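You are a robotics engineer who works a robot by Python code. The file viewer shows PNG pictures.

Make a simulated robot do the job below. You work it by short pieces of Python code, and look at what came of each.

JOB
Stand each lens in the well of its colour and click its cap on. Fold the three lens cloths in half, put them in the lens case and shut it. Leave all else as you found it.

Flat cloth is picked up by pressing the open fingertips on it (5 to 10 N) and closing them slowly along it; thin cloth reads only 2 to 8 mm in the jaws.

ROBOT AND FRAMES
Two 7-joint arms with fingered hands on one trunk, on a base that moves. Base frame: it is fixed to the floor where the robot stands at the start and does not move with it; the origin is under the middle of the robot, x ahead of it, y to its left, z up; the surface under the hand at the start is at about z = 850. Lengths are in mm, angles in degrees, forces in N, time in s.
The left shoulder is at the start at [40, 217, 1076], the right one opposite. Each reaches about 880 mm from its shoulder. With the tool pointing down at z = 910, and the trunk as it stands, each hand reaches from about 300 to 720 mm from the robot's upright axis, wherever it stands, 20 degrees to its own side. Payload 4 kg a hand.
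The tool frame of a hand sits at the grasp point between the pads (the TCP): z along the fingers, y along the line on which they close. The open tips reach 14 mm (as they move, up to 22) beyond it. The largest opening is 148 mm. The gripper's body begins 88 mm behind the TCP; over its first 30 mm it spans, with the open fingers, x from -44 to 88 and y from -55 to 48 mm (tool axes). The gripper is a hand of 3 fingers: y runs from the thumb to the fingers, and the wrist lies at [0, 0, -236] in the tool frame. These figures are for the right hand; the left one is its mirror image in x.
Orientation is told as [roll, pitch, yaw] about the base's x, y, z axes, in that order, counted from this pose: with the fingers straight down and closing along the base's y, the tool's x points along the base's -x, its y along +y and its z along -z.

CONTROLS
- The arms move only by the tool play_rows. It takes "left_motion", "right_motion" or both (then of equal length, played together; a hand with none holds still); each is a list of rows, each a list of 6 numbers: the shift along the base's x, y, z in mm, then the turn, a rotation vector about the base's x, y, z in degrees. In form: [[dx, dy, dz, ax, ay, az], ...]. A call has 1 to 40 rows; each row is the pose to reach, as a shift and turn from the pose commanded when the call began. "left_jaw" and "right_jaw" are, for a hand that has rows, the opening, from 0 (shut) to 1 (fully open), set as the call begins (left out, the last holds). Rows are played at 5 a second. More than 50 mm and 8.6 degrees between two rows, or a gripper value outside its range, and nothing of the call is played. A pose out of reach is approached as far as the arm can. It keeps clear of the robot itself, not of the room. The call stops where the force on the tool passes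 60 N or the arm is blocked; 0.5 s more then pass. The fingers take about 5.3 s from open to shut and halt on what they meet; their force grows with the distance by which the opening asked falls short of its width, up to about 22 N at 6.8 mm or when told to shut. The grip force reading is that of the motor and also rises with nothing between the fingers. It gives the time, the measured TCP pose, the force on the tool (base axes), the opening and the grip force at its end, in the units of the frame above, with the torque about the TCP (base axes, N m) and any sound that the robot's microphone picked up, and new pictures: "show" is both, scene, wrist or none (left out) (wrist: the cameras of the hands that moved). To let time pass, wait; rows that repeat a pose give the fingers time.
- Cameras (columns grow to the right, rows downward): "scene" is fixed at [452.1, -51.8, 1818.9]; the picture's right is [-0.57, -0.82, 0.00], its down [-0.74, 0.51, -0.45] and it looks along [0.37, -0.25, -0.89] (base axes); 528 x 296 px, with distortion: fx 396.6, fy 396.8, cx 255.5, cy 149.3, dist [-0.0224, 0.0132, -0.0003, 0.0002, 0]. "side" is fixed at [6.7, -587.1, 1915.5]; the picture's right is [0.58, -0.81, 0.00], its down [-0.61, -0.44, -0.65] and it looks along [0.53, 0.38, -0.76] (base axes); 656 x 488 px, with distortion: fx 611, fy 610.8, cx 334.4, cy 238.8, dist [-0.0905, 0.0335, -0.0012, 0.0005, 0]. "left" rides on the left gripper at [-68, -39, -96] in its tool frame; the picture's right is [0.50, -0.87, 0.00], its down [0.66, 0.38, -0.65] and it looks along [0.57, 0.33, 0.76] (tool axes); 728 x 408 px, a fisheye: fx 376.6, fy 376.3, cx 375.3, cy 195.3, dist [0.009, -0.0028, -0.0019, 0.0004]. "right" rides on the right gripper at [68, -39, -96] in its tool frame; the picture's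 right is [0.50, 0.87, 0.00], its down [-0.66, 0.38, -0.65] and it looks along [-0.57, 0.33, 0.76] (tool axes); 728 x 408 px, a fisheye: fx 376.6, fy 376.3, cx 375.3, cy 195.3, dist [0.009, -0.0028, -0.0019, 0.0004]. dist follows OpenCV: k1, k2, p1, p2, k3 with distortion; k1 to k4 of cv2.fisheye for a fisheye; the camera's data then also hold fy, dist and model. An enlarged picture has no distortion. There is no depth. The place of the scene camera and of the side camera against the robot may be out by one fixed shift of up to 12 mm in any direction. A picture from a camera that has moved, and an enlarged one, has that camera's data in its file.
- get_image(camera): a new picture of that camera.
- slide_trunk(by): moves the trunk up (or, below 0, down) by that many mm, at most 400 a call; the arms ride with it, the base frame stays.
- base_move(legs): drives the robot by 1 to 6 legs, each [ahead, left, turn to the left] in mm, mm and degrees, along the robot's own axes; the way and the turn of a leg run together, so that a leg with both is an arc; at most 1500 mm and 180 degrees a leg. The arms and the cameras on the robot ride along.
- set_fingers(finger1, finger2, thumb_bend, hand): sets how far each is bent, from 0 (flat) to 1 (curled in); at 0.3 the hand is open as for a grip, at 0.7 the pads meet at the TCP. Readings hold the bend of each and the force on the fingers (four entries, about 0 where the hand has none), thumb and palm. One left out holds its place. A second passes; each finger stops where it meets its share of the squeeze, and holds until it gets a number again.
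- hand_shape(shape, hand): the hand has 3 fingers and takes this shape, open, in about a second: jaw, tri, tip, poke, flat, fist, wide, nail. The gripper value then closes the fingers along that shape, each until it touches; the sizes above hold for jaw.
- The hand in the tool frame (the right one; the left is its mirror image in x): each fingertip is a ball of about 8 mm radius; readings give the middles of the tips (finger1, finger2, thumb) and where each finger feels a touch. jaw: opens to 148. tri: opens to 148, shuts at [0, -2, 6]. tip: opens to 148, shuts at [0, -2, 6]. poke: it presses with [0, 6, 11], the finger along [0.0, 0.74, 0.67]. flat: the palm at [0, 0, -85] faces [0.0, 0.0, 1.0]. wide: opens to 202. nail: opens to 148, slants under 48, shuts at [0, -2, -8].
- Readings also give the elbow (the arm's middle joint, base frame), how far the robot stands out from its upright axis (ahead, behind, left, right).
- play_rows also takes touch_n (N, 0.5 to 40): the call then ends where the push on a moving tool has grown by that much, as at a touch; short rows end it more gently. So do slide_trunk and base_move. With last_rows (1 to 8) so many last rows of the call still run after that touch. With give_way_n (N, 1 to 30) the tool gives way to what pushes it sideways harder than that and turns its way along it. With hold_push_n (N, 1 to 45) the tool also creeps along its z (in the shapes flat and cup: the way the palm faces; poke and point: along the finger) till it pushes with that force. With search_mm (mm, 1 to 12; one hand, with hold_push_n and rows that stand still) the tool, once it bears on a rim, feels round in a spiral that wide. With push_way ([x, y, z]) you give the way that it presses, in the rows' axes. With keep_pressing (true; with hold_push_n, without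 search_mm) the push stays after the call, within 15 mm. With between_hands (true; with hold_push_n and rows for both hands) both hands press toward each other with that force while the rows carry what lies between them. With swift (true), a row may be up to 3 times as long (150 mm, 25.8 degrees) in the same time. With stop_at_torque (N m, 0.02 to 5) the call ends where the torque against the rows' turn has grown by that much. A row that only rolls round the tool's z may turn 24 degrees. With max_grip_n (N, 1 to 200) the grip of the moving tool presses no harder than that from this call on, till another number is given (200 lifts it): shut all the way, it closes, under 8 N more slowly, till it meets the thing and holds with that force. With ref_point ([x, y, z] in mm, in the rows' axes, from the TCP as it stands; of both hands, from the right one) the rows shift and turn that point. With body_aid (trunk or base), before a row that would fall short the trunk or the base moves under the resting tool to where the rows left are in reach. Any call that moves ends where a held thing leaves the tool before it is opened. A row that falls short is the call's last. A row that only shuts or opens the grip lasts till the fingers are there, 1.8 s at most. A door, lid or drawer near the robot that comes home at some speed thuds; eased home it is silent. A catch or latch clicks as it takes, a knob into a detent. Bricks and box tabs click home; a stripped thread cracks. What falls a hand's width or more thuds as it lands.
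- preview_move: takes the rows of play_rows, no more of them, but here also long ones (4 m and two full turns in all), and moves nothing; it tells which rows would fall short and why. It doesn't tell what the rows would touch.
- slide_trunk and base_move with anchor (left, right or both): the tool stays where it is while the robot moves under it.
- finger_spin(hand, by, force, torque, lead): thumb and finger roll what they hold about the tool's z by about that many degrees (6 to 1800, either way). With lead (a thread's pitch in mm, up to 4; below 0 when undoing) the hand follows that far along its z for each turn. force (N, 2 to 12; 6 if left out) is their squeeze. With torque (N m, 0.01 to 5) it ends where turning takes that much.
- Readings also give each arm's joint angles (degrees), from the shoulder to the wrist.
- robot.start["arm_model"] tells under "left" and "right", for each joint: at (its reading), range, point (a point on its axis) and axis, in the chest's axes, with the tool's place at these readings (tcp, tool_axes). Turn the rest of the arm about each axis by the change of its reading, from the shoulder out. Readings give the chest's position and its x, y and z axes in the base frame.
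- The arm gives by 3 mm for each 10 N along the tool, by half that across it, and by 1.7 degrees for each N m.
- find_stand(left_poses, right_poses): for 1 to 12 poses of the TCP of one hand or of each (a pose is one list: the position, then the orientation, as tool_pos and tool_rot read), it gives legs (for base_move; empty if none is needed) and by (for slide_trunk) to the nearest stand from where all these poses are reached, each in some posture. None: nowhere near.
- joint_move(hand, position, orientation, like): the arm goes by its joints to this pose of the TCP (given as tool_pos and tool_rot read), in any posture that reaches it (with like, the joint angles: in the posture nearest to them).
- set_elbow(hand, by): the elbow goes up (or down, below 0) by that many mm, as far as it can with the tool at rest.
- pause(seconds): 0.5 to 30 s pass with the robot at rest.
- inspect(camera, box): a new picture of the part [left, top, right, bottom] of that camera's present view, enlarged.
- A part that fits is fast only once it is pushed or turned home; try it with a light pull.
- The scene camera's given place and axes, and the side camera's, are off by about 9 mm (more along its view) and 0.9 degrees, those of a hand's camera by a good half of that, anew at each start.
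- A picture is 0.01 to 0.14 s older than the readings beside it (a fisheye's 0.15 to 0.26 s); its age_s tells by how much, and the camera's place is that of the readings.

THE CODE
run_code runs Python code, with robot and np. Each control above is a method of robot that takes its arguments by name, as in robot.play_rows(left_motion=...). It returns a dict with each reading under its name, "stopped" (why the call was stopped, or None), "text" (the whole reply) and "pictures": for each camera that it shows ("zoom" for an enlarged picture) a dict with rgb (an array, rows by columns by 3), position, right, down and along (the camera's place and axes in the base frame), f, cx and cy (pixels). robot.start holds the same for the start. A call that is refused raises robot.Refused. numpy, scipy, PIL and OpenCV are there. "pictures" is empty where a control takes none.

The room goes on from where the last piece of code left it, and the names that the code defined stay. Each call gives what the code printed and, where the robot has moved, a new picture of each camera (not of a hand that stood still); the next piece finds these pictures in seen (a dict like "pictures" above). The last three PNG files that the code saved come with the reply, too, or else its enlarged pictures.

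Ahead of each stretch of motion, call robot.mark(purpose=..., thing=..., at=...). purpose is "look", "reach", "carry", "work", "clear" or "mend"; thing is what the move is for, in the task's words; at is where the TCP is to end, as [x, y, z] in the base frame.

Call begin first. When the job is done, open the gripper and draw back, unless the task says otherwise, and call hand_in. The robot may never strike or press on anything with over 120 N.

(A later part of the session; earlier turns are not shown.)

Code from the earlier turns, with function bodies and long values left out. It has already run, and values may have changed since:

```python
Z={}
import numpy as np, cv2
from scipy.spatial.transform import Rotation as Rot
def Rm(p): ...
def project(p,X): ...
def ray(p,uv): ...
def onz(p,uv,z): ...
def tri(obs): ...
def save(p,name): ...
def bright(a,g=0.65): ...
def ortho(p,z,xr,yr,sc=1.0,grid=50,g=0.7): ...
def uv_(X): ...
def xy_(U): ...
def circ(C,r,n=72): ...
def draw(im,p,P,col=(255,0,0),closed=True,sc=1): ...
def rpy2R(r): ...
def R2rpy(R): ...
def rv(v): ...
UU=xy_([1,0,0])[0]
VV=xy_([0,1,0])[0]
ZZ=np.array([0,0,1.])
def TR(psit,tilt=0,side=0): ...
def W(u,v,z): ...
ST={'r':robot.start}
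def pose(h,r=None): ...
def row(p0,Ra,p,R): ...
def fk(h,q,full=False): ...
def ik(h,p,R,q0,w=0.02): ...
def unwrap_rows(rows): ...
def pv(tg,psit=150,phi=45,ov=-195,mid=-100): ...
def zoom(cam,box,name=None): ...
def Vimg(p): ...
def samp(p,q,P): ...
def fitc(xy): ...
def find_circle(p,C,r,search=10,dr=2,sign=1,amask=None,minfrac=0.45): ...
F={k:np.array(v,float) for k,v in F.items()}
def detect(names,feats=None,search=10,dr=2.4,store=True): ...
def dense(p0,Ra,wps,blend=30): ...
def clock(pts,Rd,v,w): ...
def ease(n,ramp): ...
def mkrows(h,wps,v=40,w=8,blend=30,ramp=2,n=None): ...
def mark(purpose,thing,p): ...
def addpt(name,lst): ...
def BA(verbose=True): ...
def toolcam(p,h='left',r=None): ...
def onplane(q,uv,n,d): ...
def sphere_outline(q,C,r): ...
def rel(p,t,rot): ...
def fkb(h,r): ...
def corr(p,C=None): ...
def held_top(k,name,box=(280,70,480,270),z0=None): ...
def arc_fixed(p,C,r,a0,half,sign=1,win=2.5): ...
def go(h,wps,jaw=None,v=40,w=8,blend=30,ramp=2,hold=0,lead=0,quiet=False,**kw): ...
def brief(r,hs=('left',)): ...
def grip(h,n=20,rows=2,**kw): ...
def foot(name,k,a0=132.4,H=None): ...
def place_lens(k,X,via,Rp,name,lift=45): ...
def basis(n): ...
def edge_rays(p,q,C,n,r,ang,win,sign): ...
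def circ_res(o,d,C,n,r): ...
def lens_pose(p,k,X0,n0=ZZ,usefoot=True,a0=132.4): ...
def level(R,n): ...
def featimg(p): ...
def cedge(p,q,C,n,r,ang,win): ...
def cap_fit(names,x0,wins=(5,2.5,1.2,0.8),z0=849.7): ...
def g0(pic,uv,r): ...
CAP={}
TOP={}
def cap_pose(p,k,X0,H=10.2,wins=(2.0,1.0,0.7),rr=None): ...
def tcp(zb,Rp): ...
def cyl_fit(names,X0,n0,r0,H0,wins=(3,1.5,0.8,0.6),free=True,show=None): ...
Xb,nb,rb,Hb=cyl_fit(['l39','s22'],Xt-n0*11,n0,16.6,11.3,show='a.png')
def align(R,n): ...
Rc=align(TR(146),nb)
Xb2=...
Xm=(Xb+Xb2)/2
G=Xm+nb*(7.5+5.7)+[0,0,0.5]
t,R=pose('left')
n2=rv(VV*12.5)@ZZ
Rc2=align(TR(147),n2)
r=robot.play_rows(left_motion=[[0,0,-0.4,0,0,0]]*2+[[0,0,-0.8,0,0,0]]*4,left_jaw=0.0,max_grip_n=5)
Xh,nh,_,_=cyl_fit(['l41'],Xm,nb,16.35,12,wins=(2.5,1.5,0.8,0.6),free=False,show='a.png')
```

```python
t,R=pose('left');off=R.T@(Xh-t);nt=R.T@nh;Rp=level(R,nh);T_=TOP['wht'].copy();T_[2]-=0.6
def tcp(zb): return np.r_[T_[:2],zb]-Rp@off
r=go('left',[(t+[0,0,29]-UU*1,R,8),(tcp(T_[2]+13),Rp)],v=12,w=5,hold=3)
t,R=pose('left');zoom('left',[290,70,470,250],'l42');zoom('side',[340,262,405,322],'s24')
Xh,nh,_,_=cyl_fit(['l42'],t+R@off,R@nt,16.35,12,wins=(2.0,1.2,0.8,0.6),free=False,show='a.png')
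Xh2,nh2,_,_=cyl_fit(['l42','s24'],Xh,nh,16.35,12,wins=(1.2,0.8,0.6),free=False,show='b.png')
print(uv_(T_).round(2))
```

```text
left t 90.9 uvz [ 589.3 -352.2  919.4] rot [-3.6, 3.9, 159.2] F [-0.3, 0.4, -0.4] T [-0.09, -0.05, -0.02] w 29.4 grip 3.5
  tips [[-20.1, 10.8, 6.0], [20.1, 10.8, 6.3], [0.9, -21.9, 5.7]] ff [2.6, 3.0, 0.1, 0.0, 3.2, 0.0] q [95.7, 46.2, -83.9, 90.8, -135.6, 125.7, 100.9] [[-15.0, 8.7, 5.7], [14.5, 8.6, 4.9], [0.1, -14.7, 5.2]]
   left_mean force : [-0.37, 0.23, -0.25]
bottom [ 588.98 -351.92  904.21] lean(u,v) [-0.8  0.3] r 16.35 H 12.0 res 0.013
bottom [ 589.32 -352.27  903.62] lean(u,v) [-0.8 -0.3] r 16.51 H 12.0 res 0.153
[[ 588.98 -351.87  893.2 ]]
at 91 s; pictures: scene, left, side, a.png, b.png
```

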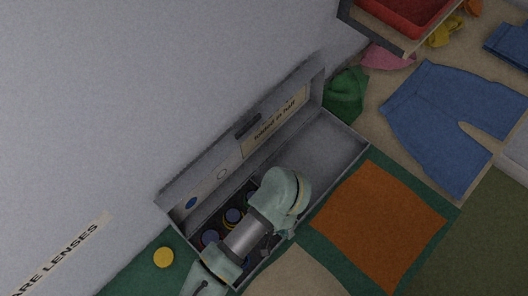

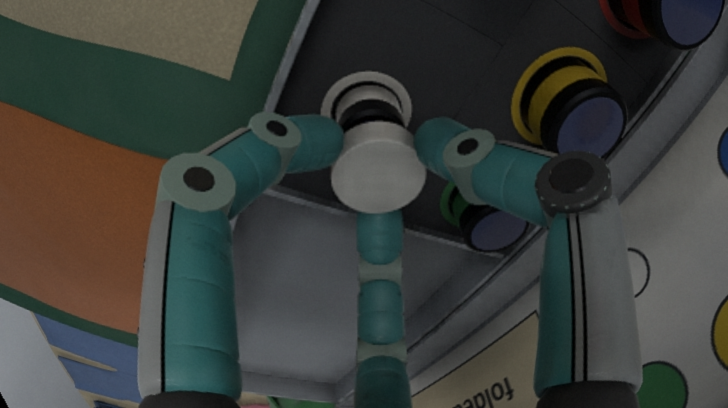

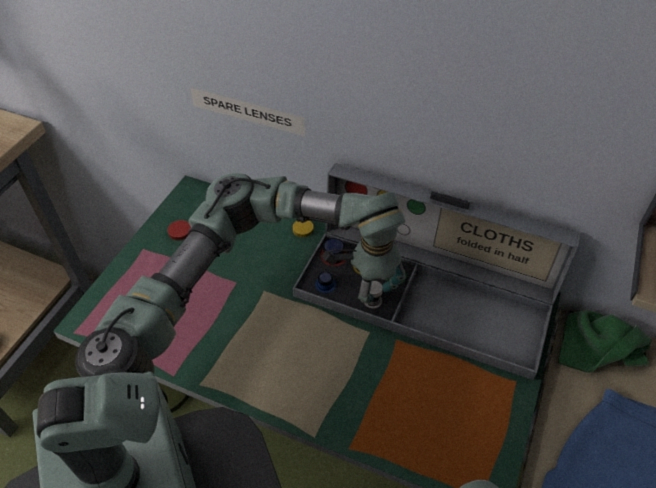

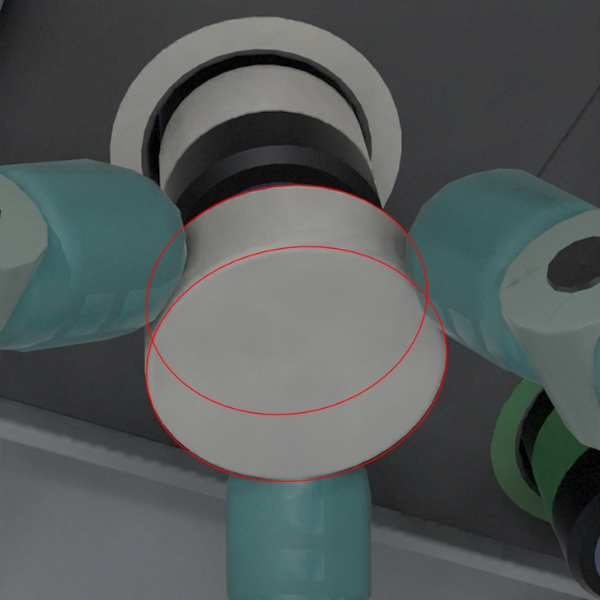

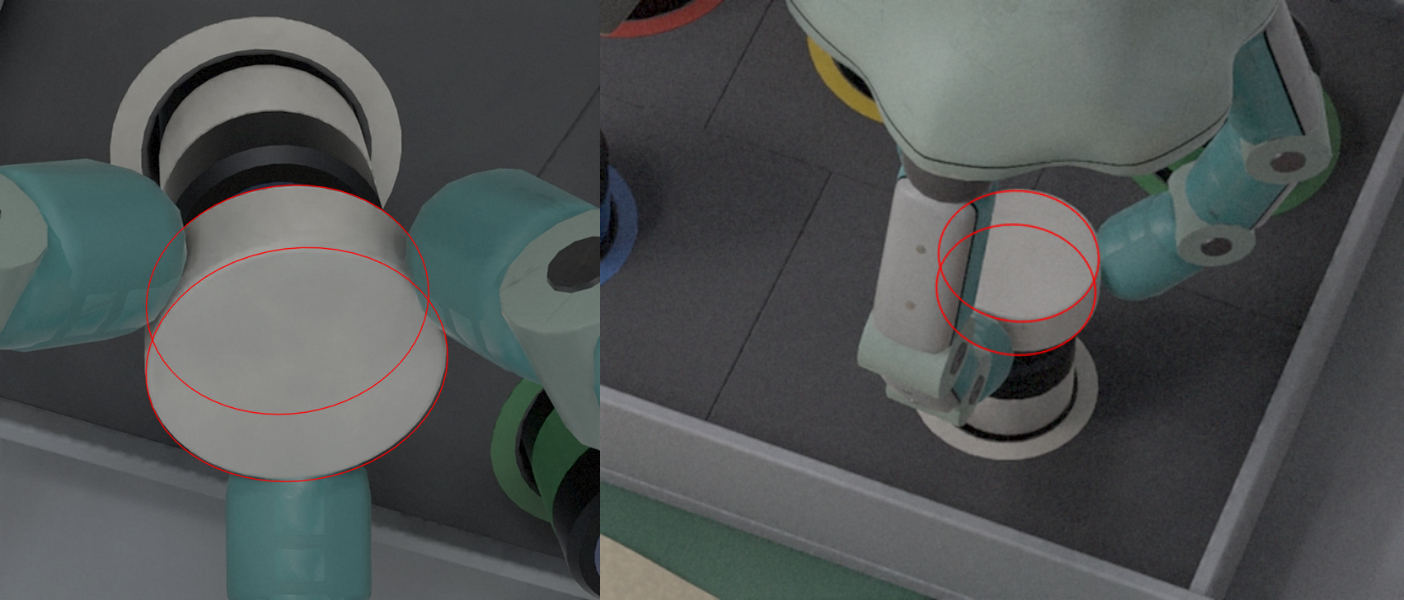

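```python
p=Z['l42'];q=corr(p);im=bright(p['rgb']).copy()
draw(im,q,circ(T_-[0,0,1.5],13.85),(255,255,0));draw(im,q,circ(T_,9.9),(255,255,0));draw(im,q,circ(F['w_wht'][:3],20),(0,255,0));save(im,'a.png')
t,R=pose('left');zb0=Xh[2]-t[2]
mark('carry','white cap',t+[0,0,-19])
r=go('left',[(t+[0,0,-24],R)],v=3,ramp=1,touch_n=3)
print('cap bottom below lens top',round(T_[2]-(pose('left')[0][2]+zb0),1))
```

```text
STOPPED stopped in row 9 (left hand): the force on the tool changed by as much as was asked; the commanded pose now lies on the row's line, as far along as the tool got
left t 93.2 uvz [ 589.1 -351.7  900.6] rot [-3.6, 3.8, 159.2] F [-0.7, 0.2, 0.8] T [0.02, -0.07, 0.02] w 30.8 grip 4.3
  tips [[-20.2, 11.5, 6.0], [20.1, 10.6, 4.3], [0.9, -21.9, 5.7]] ff [3.1, 3.3, 0.0, 0.1, 4.1, 0.1] q [93.2, 46.6, -83.4, 91.6, -136.0, 123.7, 102.4] [[-15.5, 7.1, 5.6], [15.0, 8.8, 4.3], [1.0, -15.7, 4.3]]
cap bottom below lens top 7.8
at 93 s; pictures: scene, left, side, a.png
```

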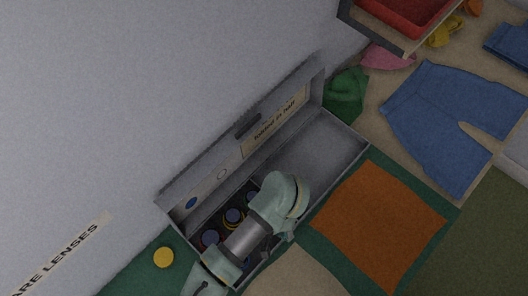

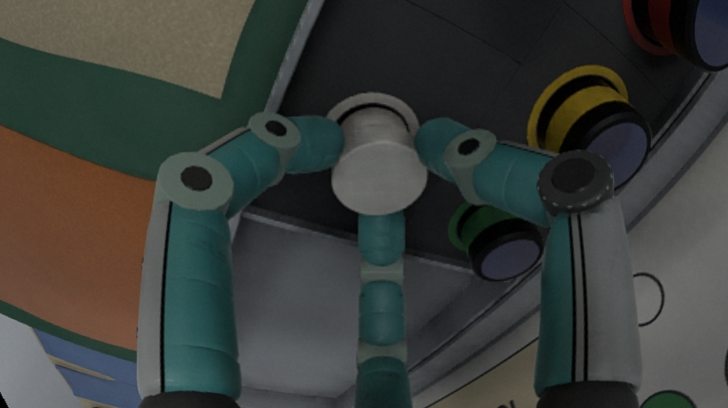

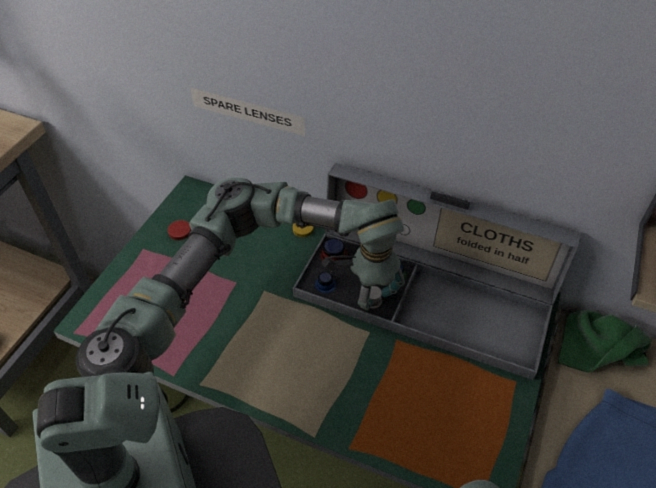

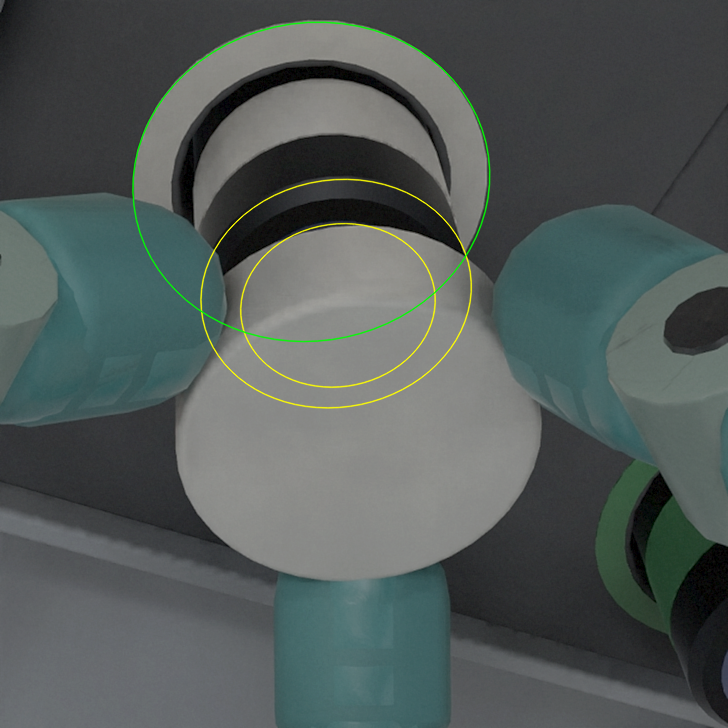

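```python
mark('work','white cap',pose('left')[0]+[0,0,-3])
r=robot.play_rows(left_motion=[[0,0,-z,0,0,0] for z in np.arange(1,12.1,1.0)],left_jaw=0.0,max_grip_n=14,touch_n=24);ST['r']=r;brief(r)
zoom('left',[290,70,470,250],'l43');zoom('side',[340,262,405,322],'s25');t,R=pose('left')
Xh,nh,_,_=cyl_fit(['l43'],T_-[0,0,9],ZZ,16.35,12,wins=(2.0,1.2,0.8,0.6),free=False,show='a.png')
save(bright(Z['s25']['rgb']),'b.png')
```

```text
left t 95.8 uvz [ 588.4 -352.1  896.2] rot [-3.5, 4.1, 159.3] F [-2.1, 0.8, 14.8] T [0.1, -0.03, 0.02] w 31.9 grip 14.1
  tips [[-19.0, 9.5, 4.0], [19.0, 10.0, 4.8], [0.4, -20.3, 5.2]] ff [14.8, 12.3, 0.1, 0.1, 14.6, 0.0] q [92.3, 46.6, -83.0, 91.7, -136.2, 122.9, 102.9] [[-15.0, 7.3, 5.0], [14.3, 7.8, 4.3], [1.4, -15.5, 3.8]]
   heard : snap
bottom [ 588.31 -351.6   884.98] lean(u,v) [ 0.1 -0.3] r 16.35 H 12.0 res 0.046
at 96 s; pictures: scene, left, side, a.png, b.png
```

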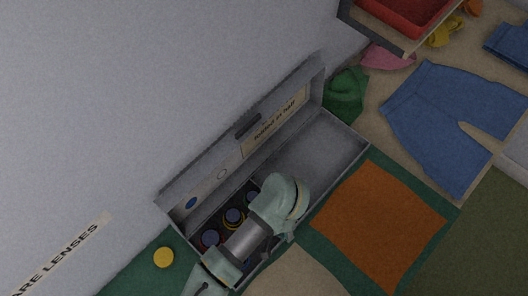

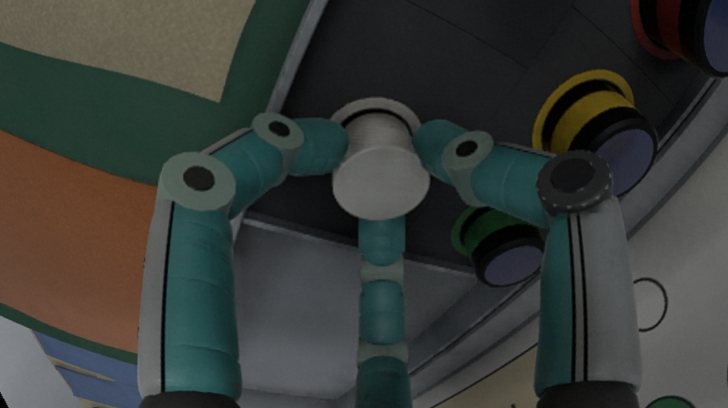

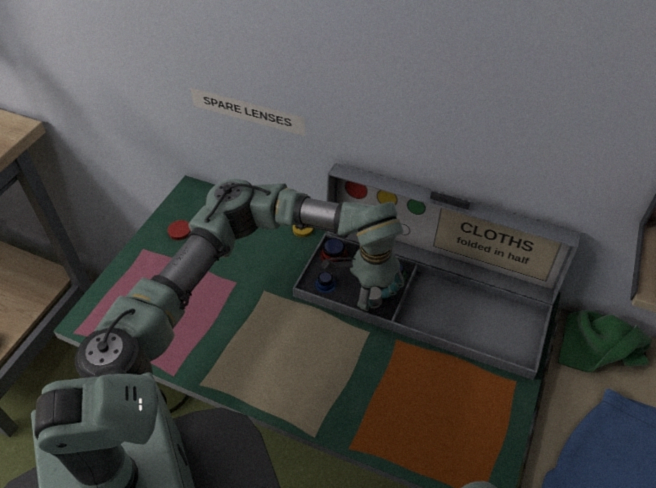

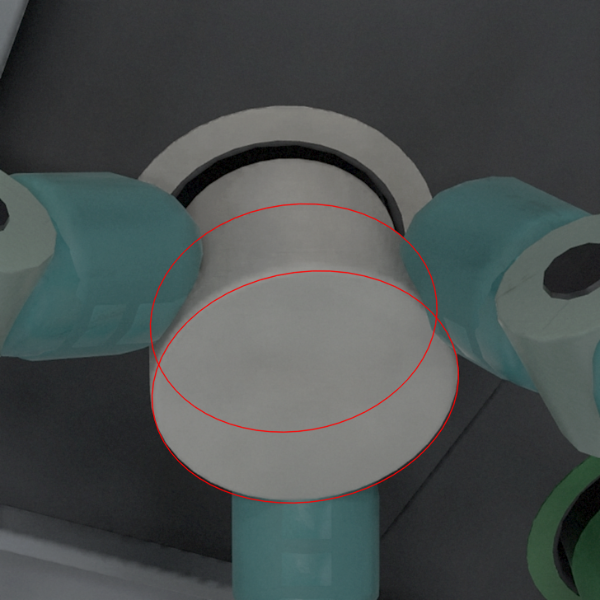

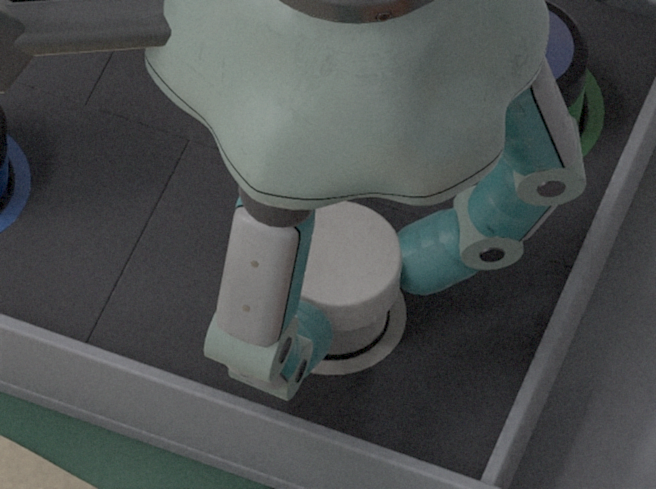

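```python
r=robot.play_rows(left_motion=[[0,0,z,0,0,0] for z in (4,8,11,13,13,13)]);ST['r']=r;brief(r)
p=zoom('left',[290,70,470,250],'l44');p2=zoom('side',[340,262,405,322],'s26')
save(np.hstack([bright(Z['l43']['rgb']),bright(p['rgb'])]),'a.png');save(np.hstack([bright(Z['s25']['rgb']),bright(p2['rgb'])]),'b.png')
```

```text
left t 97.1 uvz [ 588.5 -351.3  901. ] rot [-3.6, 3.7, 159.2] F [-2.1, -1.0, -1.2] T [0.05, 0.03, 0.01] w 31.5 grip 14.1
  tips [[-19.6, 11.2, 5.0], [18.4, 10.2, 4.9], [0.4, -20.3, 5.2]] ff [12.0, 11.1, 0.1, 0.1, 11.4, 0.0] q [93.2, 46.6, -83.4, 91.6, -135.9, 123.8, 102.3] [[-14.6, 8.0, 4.9], [14.3, 8.2, 4.1], [-0.1, -16.7, 3.3]]
   left_mean force : [-2.05, -0.54, -1.09]
at 97 s; pictures: scene, left, side, a.png, b.png
```

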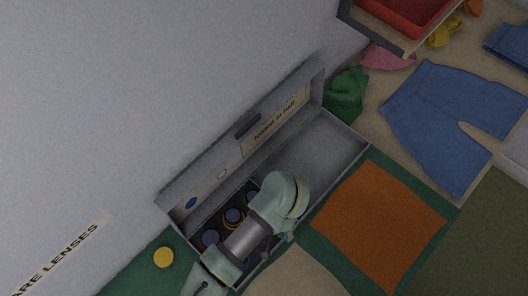

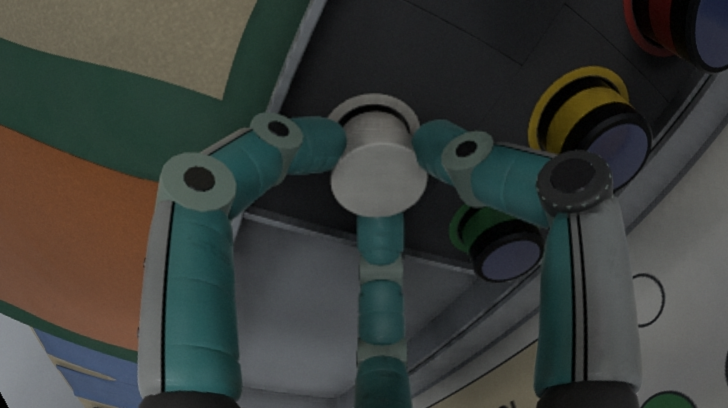

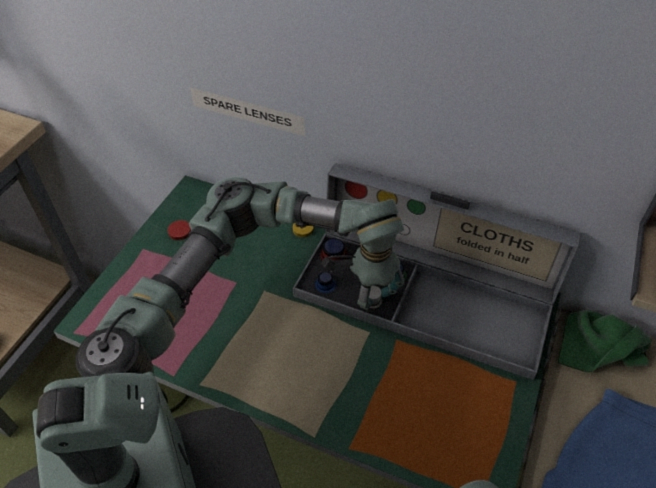

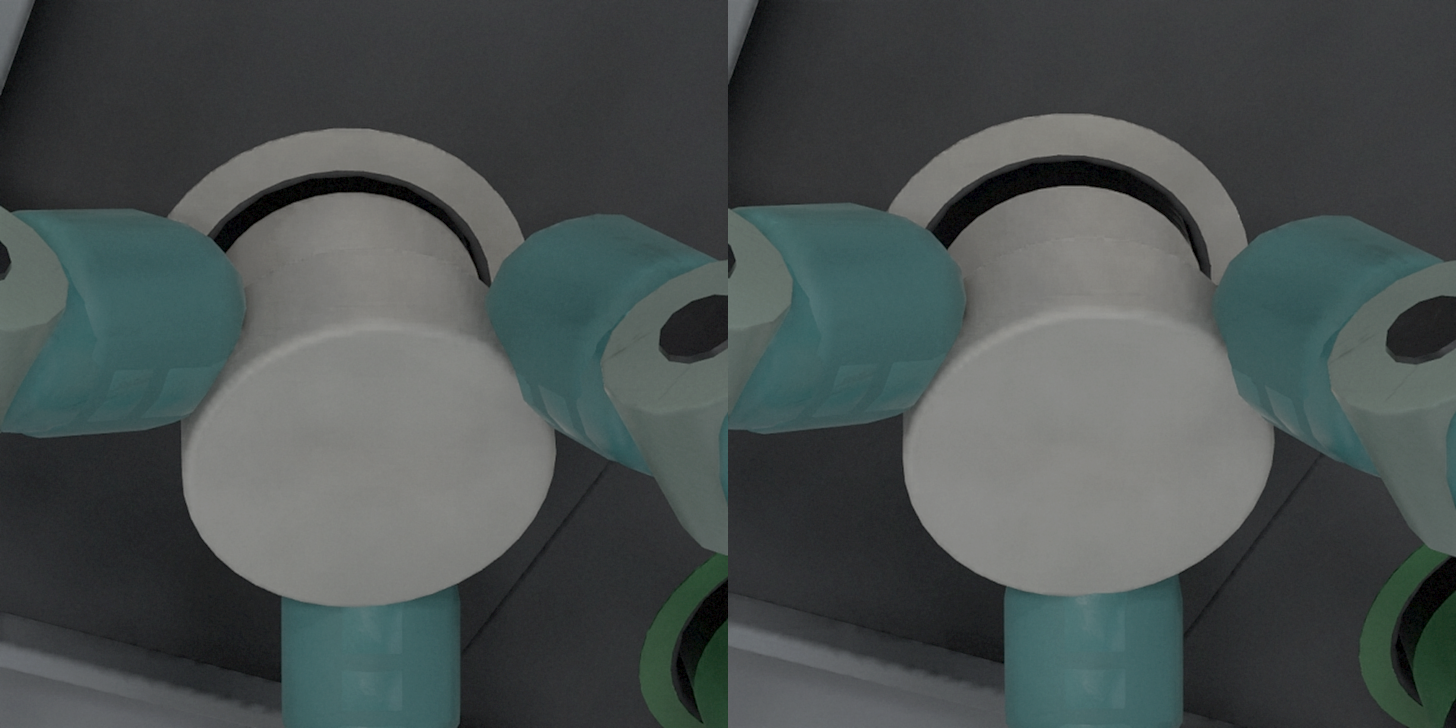

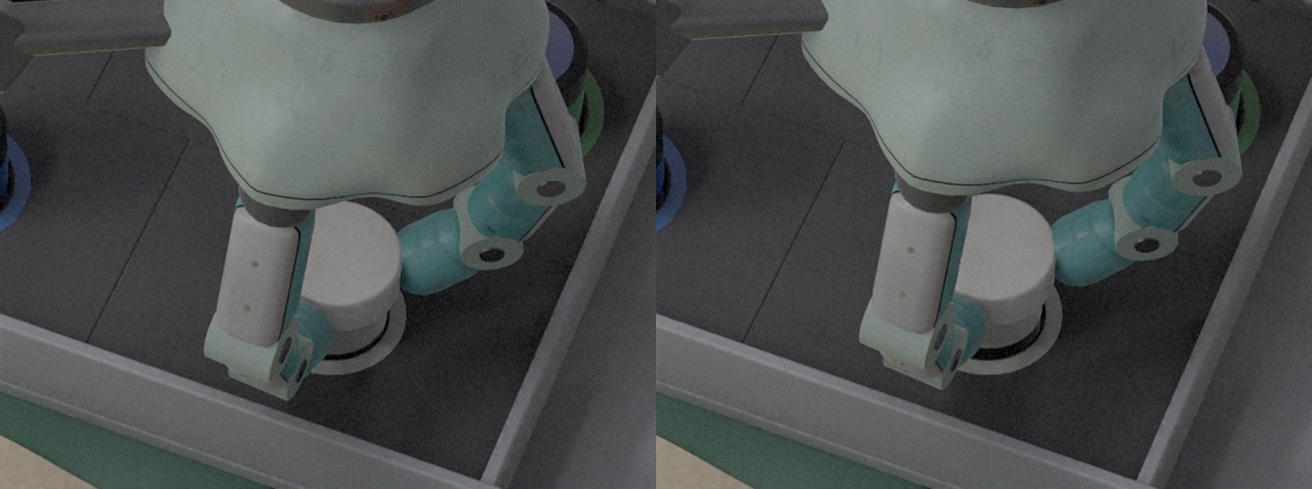

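```python
RC={k:F['l_'+k][3]+6.45 for k in ['red','yel','grn','blu','wht']};print(RC)
CP={}
for k,ns in [('red',['l31','l27','s19']),('grn',['l28','l34','s19']),('blu',['l29','l33','s19']),('yel',['l23','l35','c8'])]:
    CP[k]=cyl_fit(ns,np.r_[CAP[k][:2],849.3],ZZ,RC[k],12,wins=(2,1.2,0.8),free=False)[0]
r=robot.play_rows(left_motion=[[0.8,0,-1.5,0,0,0],[1.0,0,-2.6,0,0,0]]);ST['r']=r;brief(r)
t,R=pose('left');c=CP['blu']
mark('reach','blue cap',[c[0],c[1],865])
r=go('left',[(t+[0,0,36],R,14),(np.r_[c[:2],930]-VV*40,TR(150),35),(np.r_[c[:2],884],TR(150))],jaw=43,lead=1,v=42,hold=3)
zoom('left',[290,55,470,235],'l45');Xc,_,_,_=cyl_fit(['l45'],c,ZZ,RC['blu'],12,wins=(1.5,0.8,0.6),free=False)
```

```text
{'red': np.float64(26.96662033613522), 'yel': np.float64(24.06856662947093), 'grn': np.float64(21.336220510087607), 'blu': np.float64(18.77501523381884), 'wht': np.float64(16.347173307851058)}
bottom [607.19 144.13 848.23] lean(u,v) [ 0.1 -0.1] r 26.97 H 11.87 res 0.103
bottom [700.72  58.59 847.65] lean(u,v) [-0.3  0.3] r 21.34 H 12.0 res 0.097
bottom [588.7   48.59 848.87] lean(u,v) [0.1 0.3] r 19.41 H 10.46 res 0.153
bottom [ 728.57 -121.79  849.93] lean(u,v) [-1.1  1.3] r 24.55 H 10.37 res 0.104
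left t 98.0 uvz [ 589.  -352.2  899.7] rot [-3.5, 3.7, 159.2] F [-3.6, 0.2, 0.4] T [-0.14, 0.03, -0.01] w 31.5 grip 13.5
  tips [[-19.6, 11.2, 5.0], [18.4, 10.2, 4.9], [0.4, -20.3, 5.2]] ff [13.0, 11.3, 0.0, 0.0, 11.4, 0.0] q [93.0, 46.5, -83.4, 91.3, -135.9, 123.6, 102.3] [[-15.3, 7.9, 5.0], [14.1, 7.3, 3.9], [0.0, -15.1, 4.4]]
left t 103.2 uvz [590.3  48.4 882.8] rot [-0.2, 0.0, 162.5] F [-0.4, -0.2, 0.0] T [0.0, -0.05, -0.01] w 42.4 grip 0.1
  tips [[-26.2, 14.4, 5.9], [25.4, 15.3, 6.1], [0.3, -29.2, 6.5]] ff [0.1, 0.0, 0.0, 0.1, 0.1, 0.0] q [102.7, 102.8, -90.9, 106.5, -134.8, 127.0, 62.8] 
   left_mean force : [-0.44, -0.22, 0.17]
bottom [588.31  47.85 848.43] lean(u,v) [ 0.2 -0.3] r 18.78 H 12.0 res 0.026
at 103 s; pictures: scene, left, side, 179_zoom.png
```

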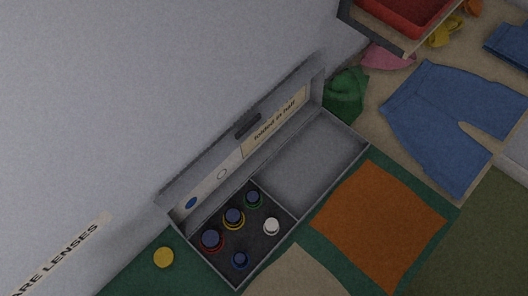

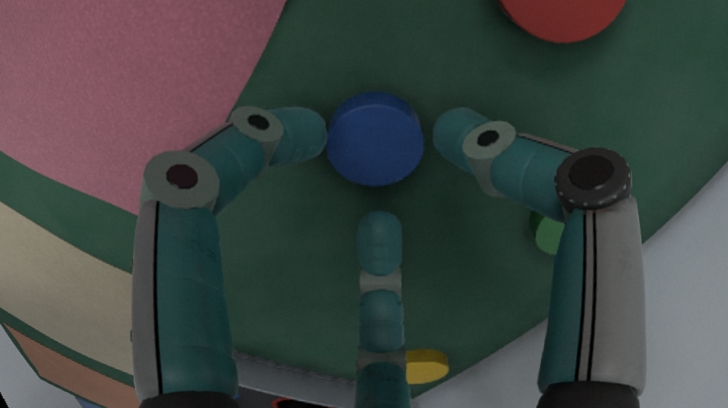

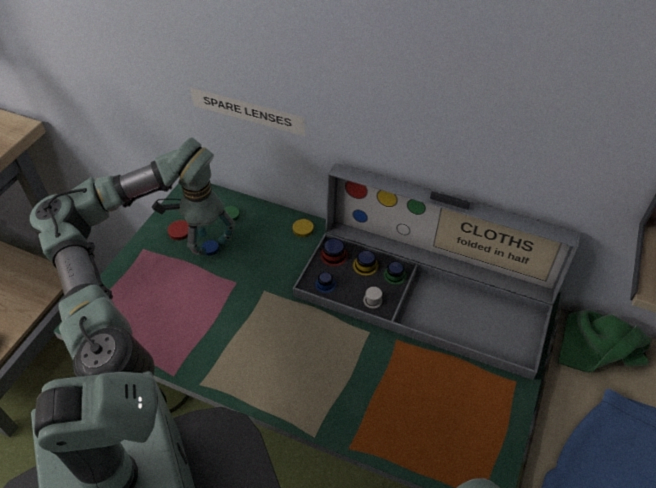

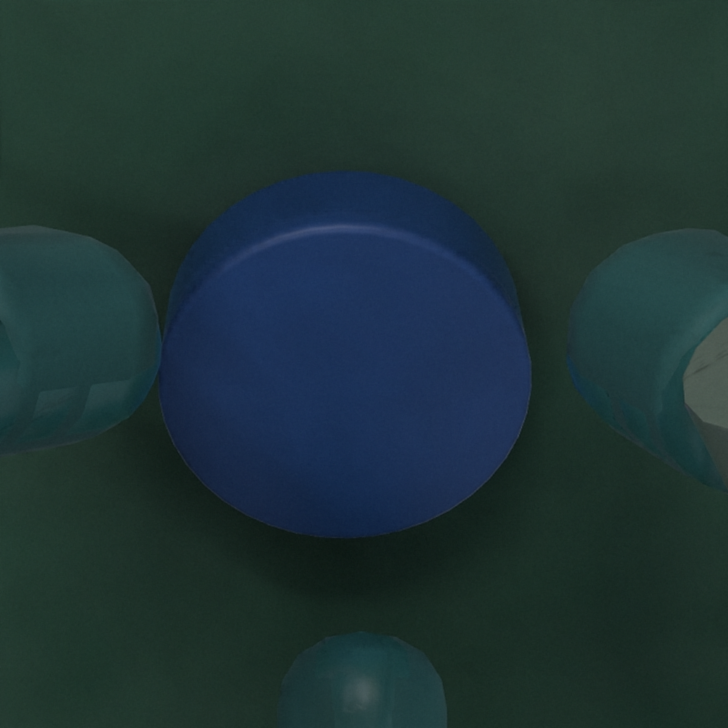

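```python
def pick_cap(k,c,Rg,opening,name):
    t,R=pose('left')
    r=go('left',[(np.r_[c[:2],872],Rg,3),(np.r_[c[:2],860],Rg)],jaw=opening,v=5,ramp=1,touch_n=3.5)
    r=robot.play_rows(left_motion=[[0,0,-1.0,0,0,0]]*2+[[0,0,-1.4,0,0,0]]*4,left_jaw=0.0,max_grip_n=5);ST['r']=r;brief(r)
    return cap_in_hand(k,name)
def cap_in_hand(k,name,X0=None,n0=ZZ,show=None):
    t,R=pose('left');h=int(RC[k]*3.4+40);zoom('left',[380-h,168-h,380+h,168+h],name)
    X,n,_,_=cyl_fit([name],t+[0,0,-16] if X0 is None else X0,n0,RC[k],12,wins=(2.0,1.2,0.8,0.6),free=False,show=show)
    print('   in tool',(R.T@(X-t)).round(2),np.degrees(R.T@n)[:2].round(1));return X,n
X,n=pick_cap('blu',(Xc+CP['blu'])/2,TR(150),48,'l46')
t,R=pose('left')
mark('carry','blue cap',TOP['blu']+[0,0,8])
r=go('left',[(t+[0,0,10],R)],v=5,ramp=1,hold=3)
X1,n1=cap_in_hand('blu','l47',show='a.png')
```

```text
STOPPED stopped in row 6 (left hand): the force on the tool changed by as much as was asked; the commanded pose now lies on the row's line, as far along as the tool got
left t 105.0 uvz [588.5  48.5 865.7] rot [-0.1, 0.0, 162.5] F [-0.5, -0.3, 0.8] T [-0.02, -0.04, 0.0] w 47.9 grip 0.1
  tips [[-28.7, 16.3, 5.6], [28.1, 16.2, 5.9], [0.3, -31.9, 5.9]] ff [0.5, 0.0, 0.1, 0.0, 0.1, 0.0] q [102.6, 103.4, -94.0, 107.2, -132.8, 122.3, 65.7] [[-27.6, 17.4, 14.5], None, None]
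left t 106.5 uvz [587.6  48.3 865.8] rot [-0.1, -0.1, 162.5] F [-1.4, -0.1, 2.8] T [-0.05, 0.12, -0.01] w 31.0 grip 5.2
  tips [[-21.9, 13.6, 5.0], [21.8, 13.9, 5.1], [-0.1, -23.0, 5.9]] ff [6.9, 4.9, 0.0, 0.1, 4.7, 0.0] q [102.5, 103.4, -94.0, 107.1, -132.7, 122.3, 65.7] [[-18.0, 10.4, 10.4], [16.4, 11.0, 5.2], [0.7, -16.9, 5.7]]
   left_mean force : [-2.29, 0.08, 3.53]
bottom [586.3  47.4 848.3] lean(u,v) [ 0.2 -0.4] r 18.78 H 12.0 res 0.046
   in tool [-0.65  1.4  17.5 ] [0.2 0.2]
left t 108.0 uvz [588.3  48.7 874.3] rot [-0.2, 0.1, 162.5] F [-0.4, -0.2, -0.8] T [0.02, -0.06, -0.01] w 31.2 grip 5.0
  tips [[-21.9, 13.6, 5.0], [22.3, 13.7, 5.7], [-0.1, -23.0, 5.9]] ff [4.3, 5.0, 0.0, 0.1, 4.9, 0.1] q [101.9, 103.3, -91.9, 107.1, -133.4, 124.3, 64.6] [[-17.1, 10.6, 7.0], [17.6, 11.4, 5.4], [1.4, -16.7, 5.5]]
   left_mean force : [-0.39, -0.19, -0.79]
bottom [587.18  47.7  856.55] lean(u,v) [0.  0.2] r 18.78 H 12.0 res 0.047
   in tool [-0.49  1.49 17.75] [ 0.  -0.4]
at 108 s; pictures: scene, left, side, a.png
```

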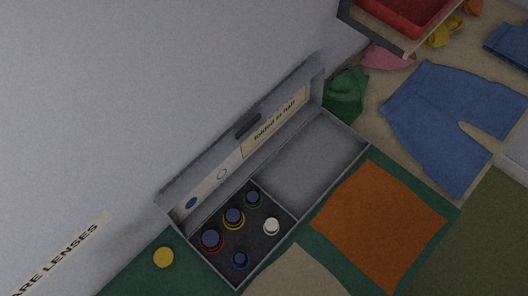

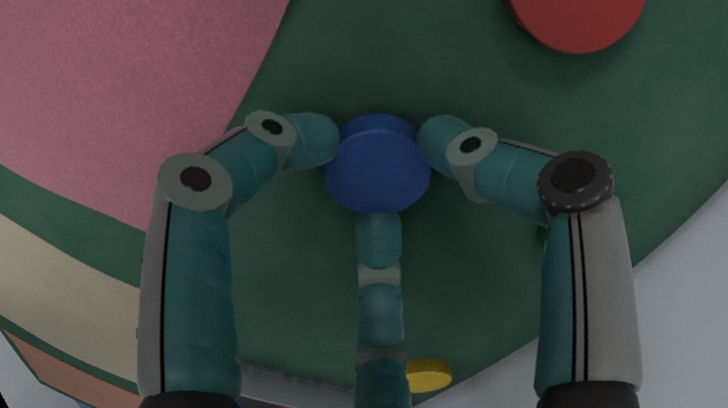

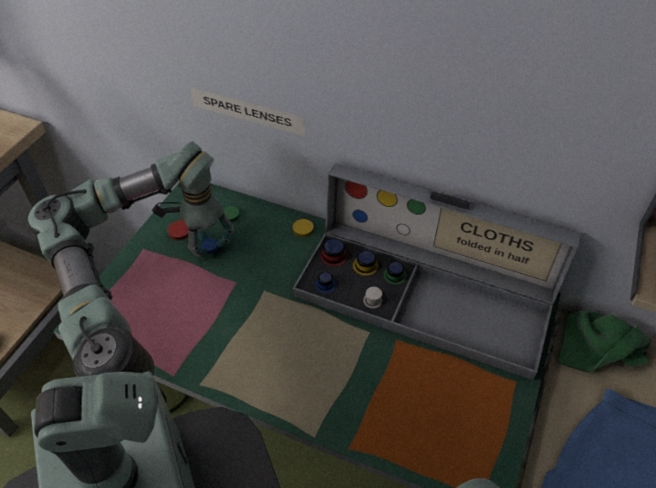

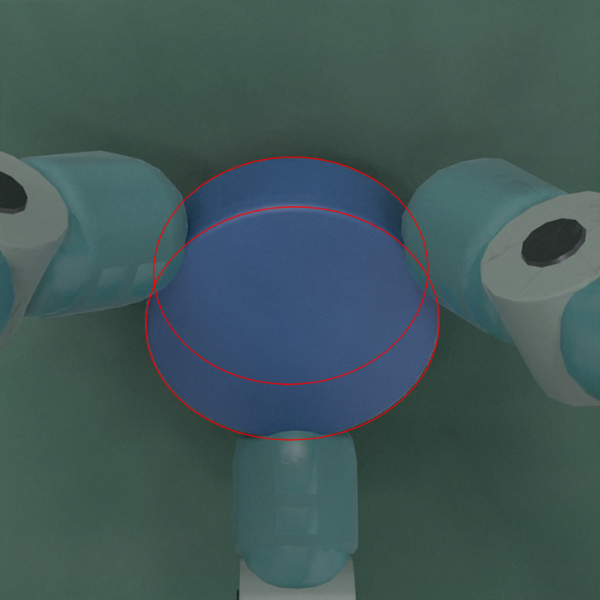

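```python
r=robot.pause(seconds=1.5);ST['r']=r;brief(r)
X1,n1=cap_in_hand('blu','l48')
```

```text
left t 109.5 uvz [588.3  48.7 874.3] rot [-0.2, 0.1, 162.5] F [-0.6, -0.4, -0.7] T [0.05, -0.1, -0.02] w 31.2 grip 4.8
  tips [[-21.9, 13.6, 5.0], [22.3, 13.7, 5.7], [-0.1, -23.0, 5.9]] ff [4.3, 5.1, 0.1, 0.1, 4.8, 0.1] q [101.9, 103.3, -91.9, 107.1, -133.4, 124.3, 64.6] [[-17.1, 10.0, 7.0], [16.8, 11.6, 5.6], [1.1, -16.8, 6.7]]
   left_mean force : [-0.38, -0.18, -0.85]
bottom [587.17  47.61 856.52] lean(u,v) [-0.2  0.2] r 18.77 H 12.0 res 0.048
   in tool [-0.44  1.57 17.78] [-0.2 -0.3]
at 110 s; pictures: scene, side, 188_zoom.png
```

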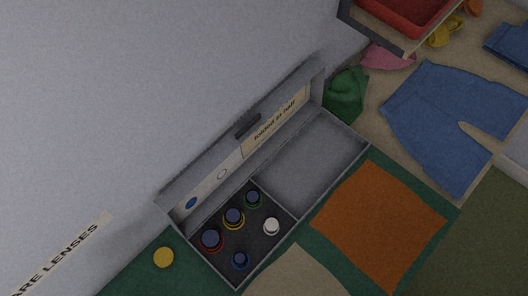

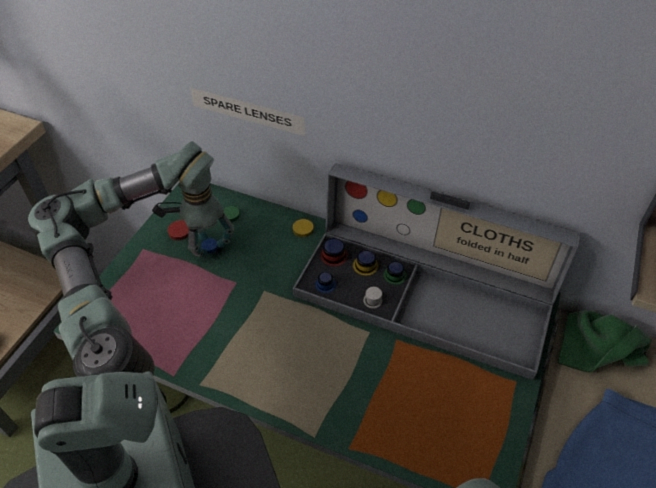

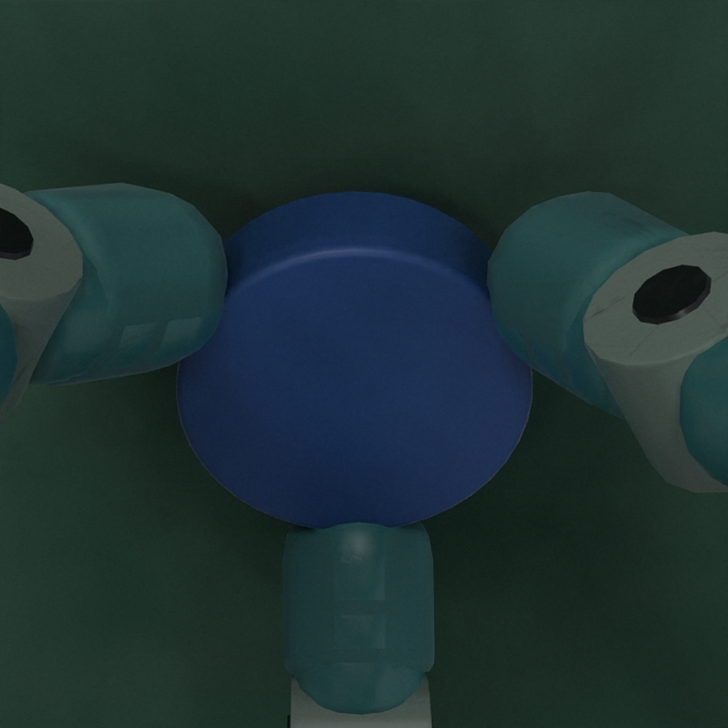

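```python
for k in TOP: TOP[k][2]=F['l_'+k][2]+4.6
def carry_cap(k,X,n,via,Rp,name,v=28):
    t,R=pose('left');off=R.T@(X-t);nt=R.T@n;T_=TOP[k]
    tcp=lambda zb: np.r_[T_[:2],zb]-Rp@off
    r=go('left',via+[(tcp(T_[2]+16),Rp,12),(tcp(T_[2]+8),Rp)],v=v,w=5,ramp=3,hold=2)
    if r['stopped']: return None,None
    t,R=pose('left');X,n=cap_in_hand(k,name,t+R@off,R@nt)
    p=Z[name];q=corr(p);im=bright(p['rgb']).copy();rl=F['l_'+k][3]
    draw(im,q,circ(T_-[0,0,1.5],rl+3.95),(255,255,0));draw(im,q,circ(F['w_'+k][:3],F['w_'+k][3]),(0,255,0));save(im,'a.png')
    C,nn,sd=arc_fixed(p,F['w_'+k][:3],F['w_'+k][3]-0.15,np.degrees(np.arctan2(*(q['position']-T_)[1::-1])),55,win=1.5)
    print('ring seen - model',uv_(C-F['w_'+k][:3])[0].round(2),nn,'cap - lens',uv_(X-T_)[0].round(2));return X,n
X,n=carry_cap('blu',X1,n1,[(W(588,20,893),TR(150),25),(W(588,-140,928),TR(150),40)],TR(150),'l49')
```

```text
STOPPED stopped in row 4 (left hand): the held thing left the tool; the commanded pose is now the measured one
left t 110.9 uvz [587.5  -9.1 899.5] rot [0.3, -0.2, 162.5] F [-0.5, 0.6, 0.0] T [-0.12, -0.05, 0.0] w 10.9 grip 0.1
  tips [[-12.5, 7.2, 5.7], [13.5, 6.7, 5.5], [0.2, -13.8, 6.7]] ff [0.0, 0.1, 0.1, 0.0, 0.1, 0.1] q [101.9, 96.1, -88.8, 109.0, -132.8, 128.7, 71.3]
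at 111 s; pictures: scene, left, side
```

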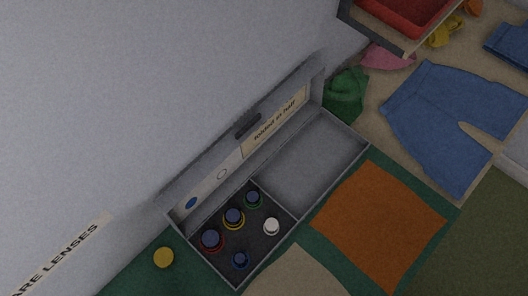

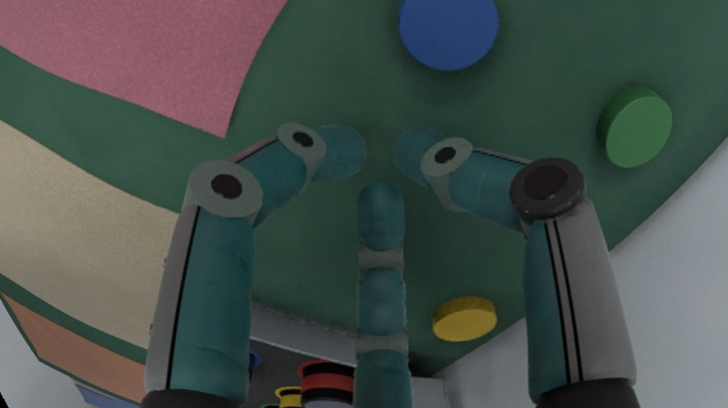

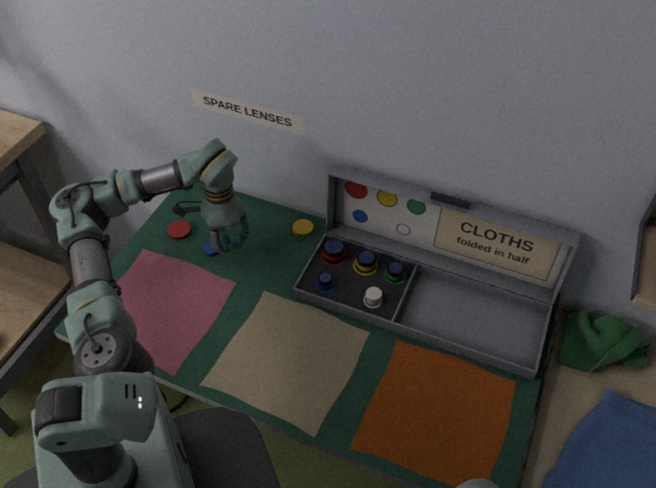

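```python
mark('mend','blue cap',[CP['blu'][0],CP['blu'][1],880])
r=robot.hand_shape(shape='nail',hand='left');ST['r']=r;brief(r)
zoom('left',[385,0,520,90],'l50');zoom('side',[180,215,250,275],'s27')
Xc,nc,_,_=cyl_fit(['l50'],CP['blu'],ZZ,RC['blu'],12,wins=(6,3,1.5,0.8,0.6),free=False,show='a.png')
```

```text
left t 112.0 uvz [587.8  -9.  899.3] rot [0.4, -0.2, 162.5] F [-0.3, 0.3, -0.2] T [-0.07, -0.04, -0.01] w 138.8 grip 0.1
  tips [[-69.0, 40.7, 6.6], [68.2, 38.8, 7.3], [0.0, -79.7, 6.5]] ff [0.0, 0.0, 0.0, 0.0, 0.0, 0.1] q [101.9, 96.1, -88.8, 108.9, -132.7, 128.6, 71.2] 
bottom [586.99  42.41 848.14] lean(u,v) [-0.6  0.8] r 18.78 H 12.0 res 0.003
at 112 s; pictures: scene, left, side, a.png
```

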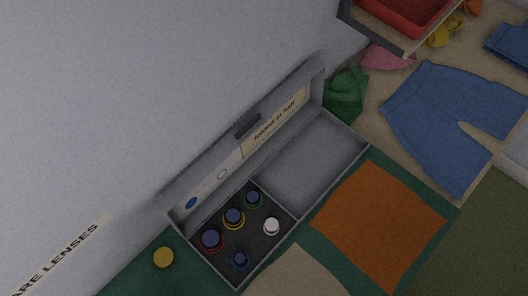

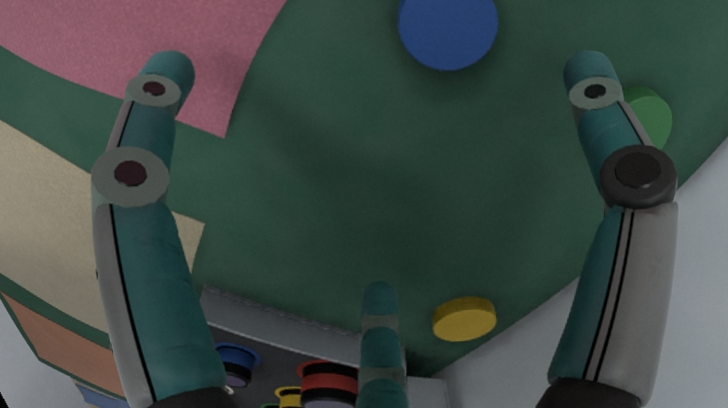

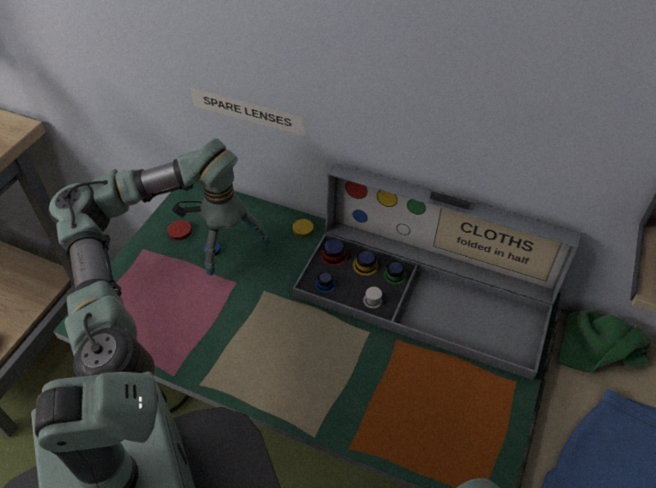

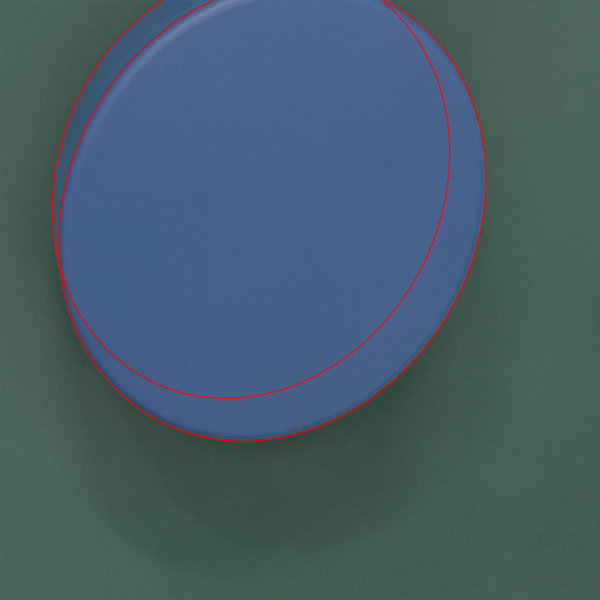

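```python
CP['blu']=Xc
r=go('left',[(np.r_[Xc[:2],888],TR(150))],jaw=46,v=4.5,ramp=2,hold=4)
p=zoom('left',[200,60,560,300],'l51');q=toolcam(p);im=bright(p['rgb']).copy()
for t in ST['r']['left_fingertips']: draw(im,q,sphere_outline(q,np.array(t,float),8))
save(im,'a.png');save(bright(zoom('side',[178,200,258,265],'s28')['rgb']),'b.png')
```

```text
left t 115.9 uvz [587.   42.2 887.9] rot [0.0, -0.1, 162.5] F [-0.4, -0.5, 0.0] T [0.07, -0.08, 0.0] w 47.5 grip 0.1
  tips [[-27.2, 14.8, -7.4], [26.5, 15.2, -7.9], [0.1, -31.0, -7.9]] ff [0.1, 0.0, 0.0, 0.0, 0.0, 0.0] q [99.5, 102.3, -87.7, 107.4, -133.7, 127.0, 64.2] 
   left_mean force : [-0.37, -0.35, -0.19]
at 116 s; pictures: scene, left, side, a.png, b.png
```

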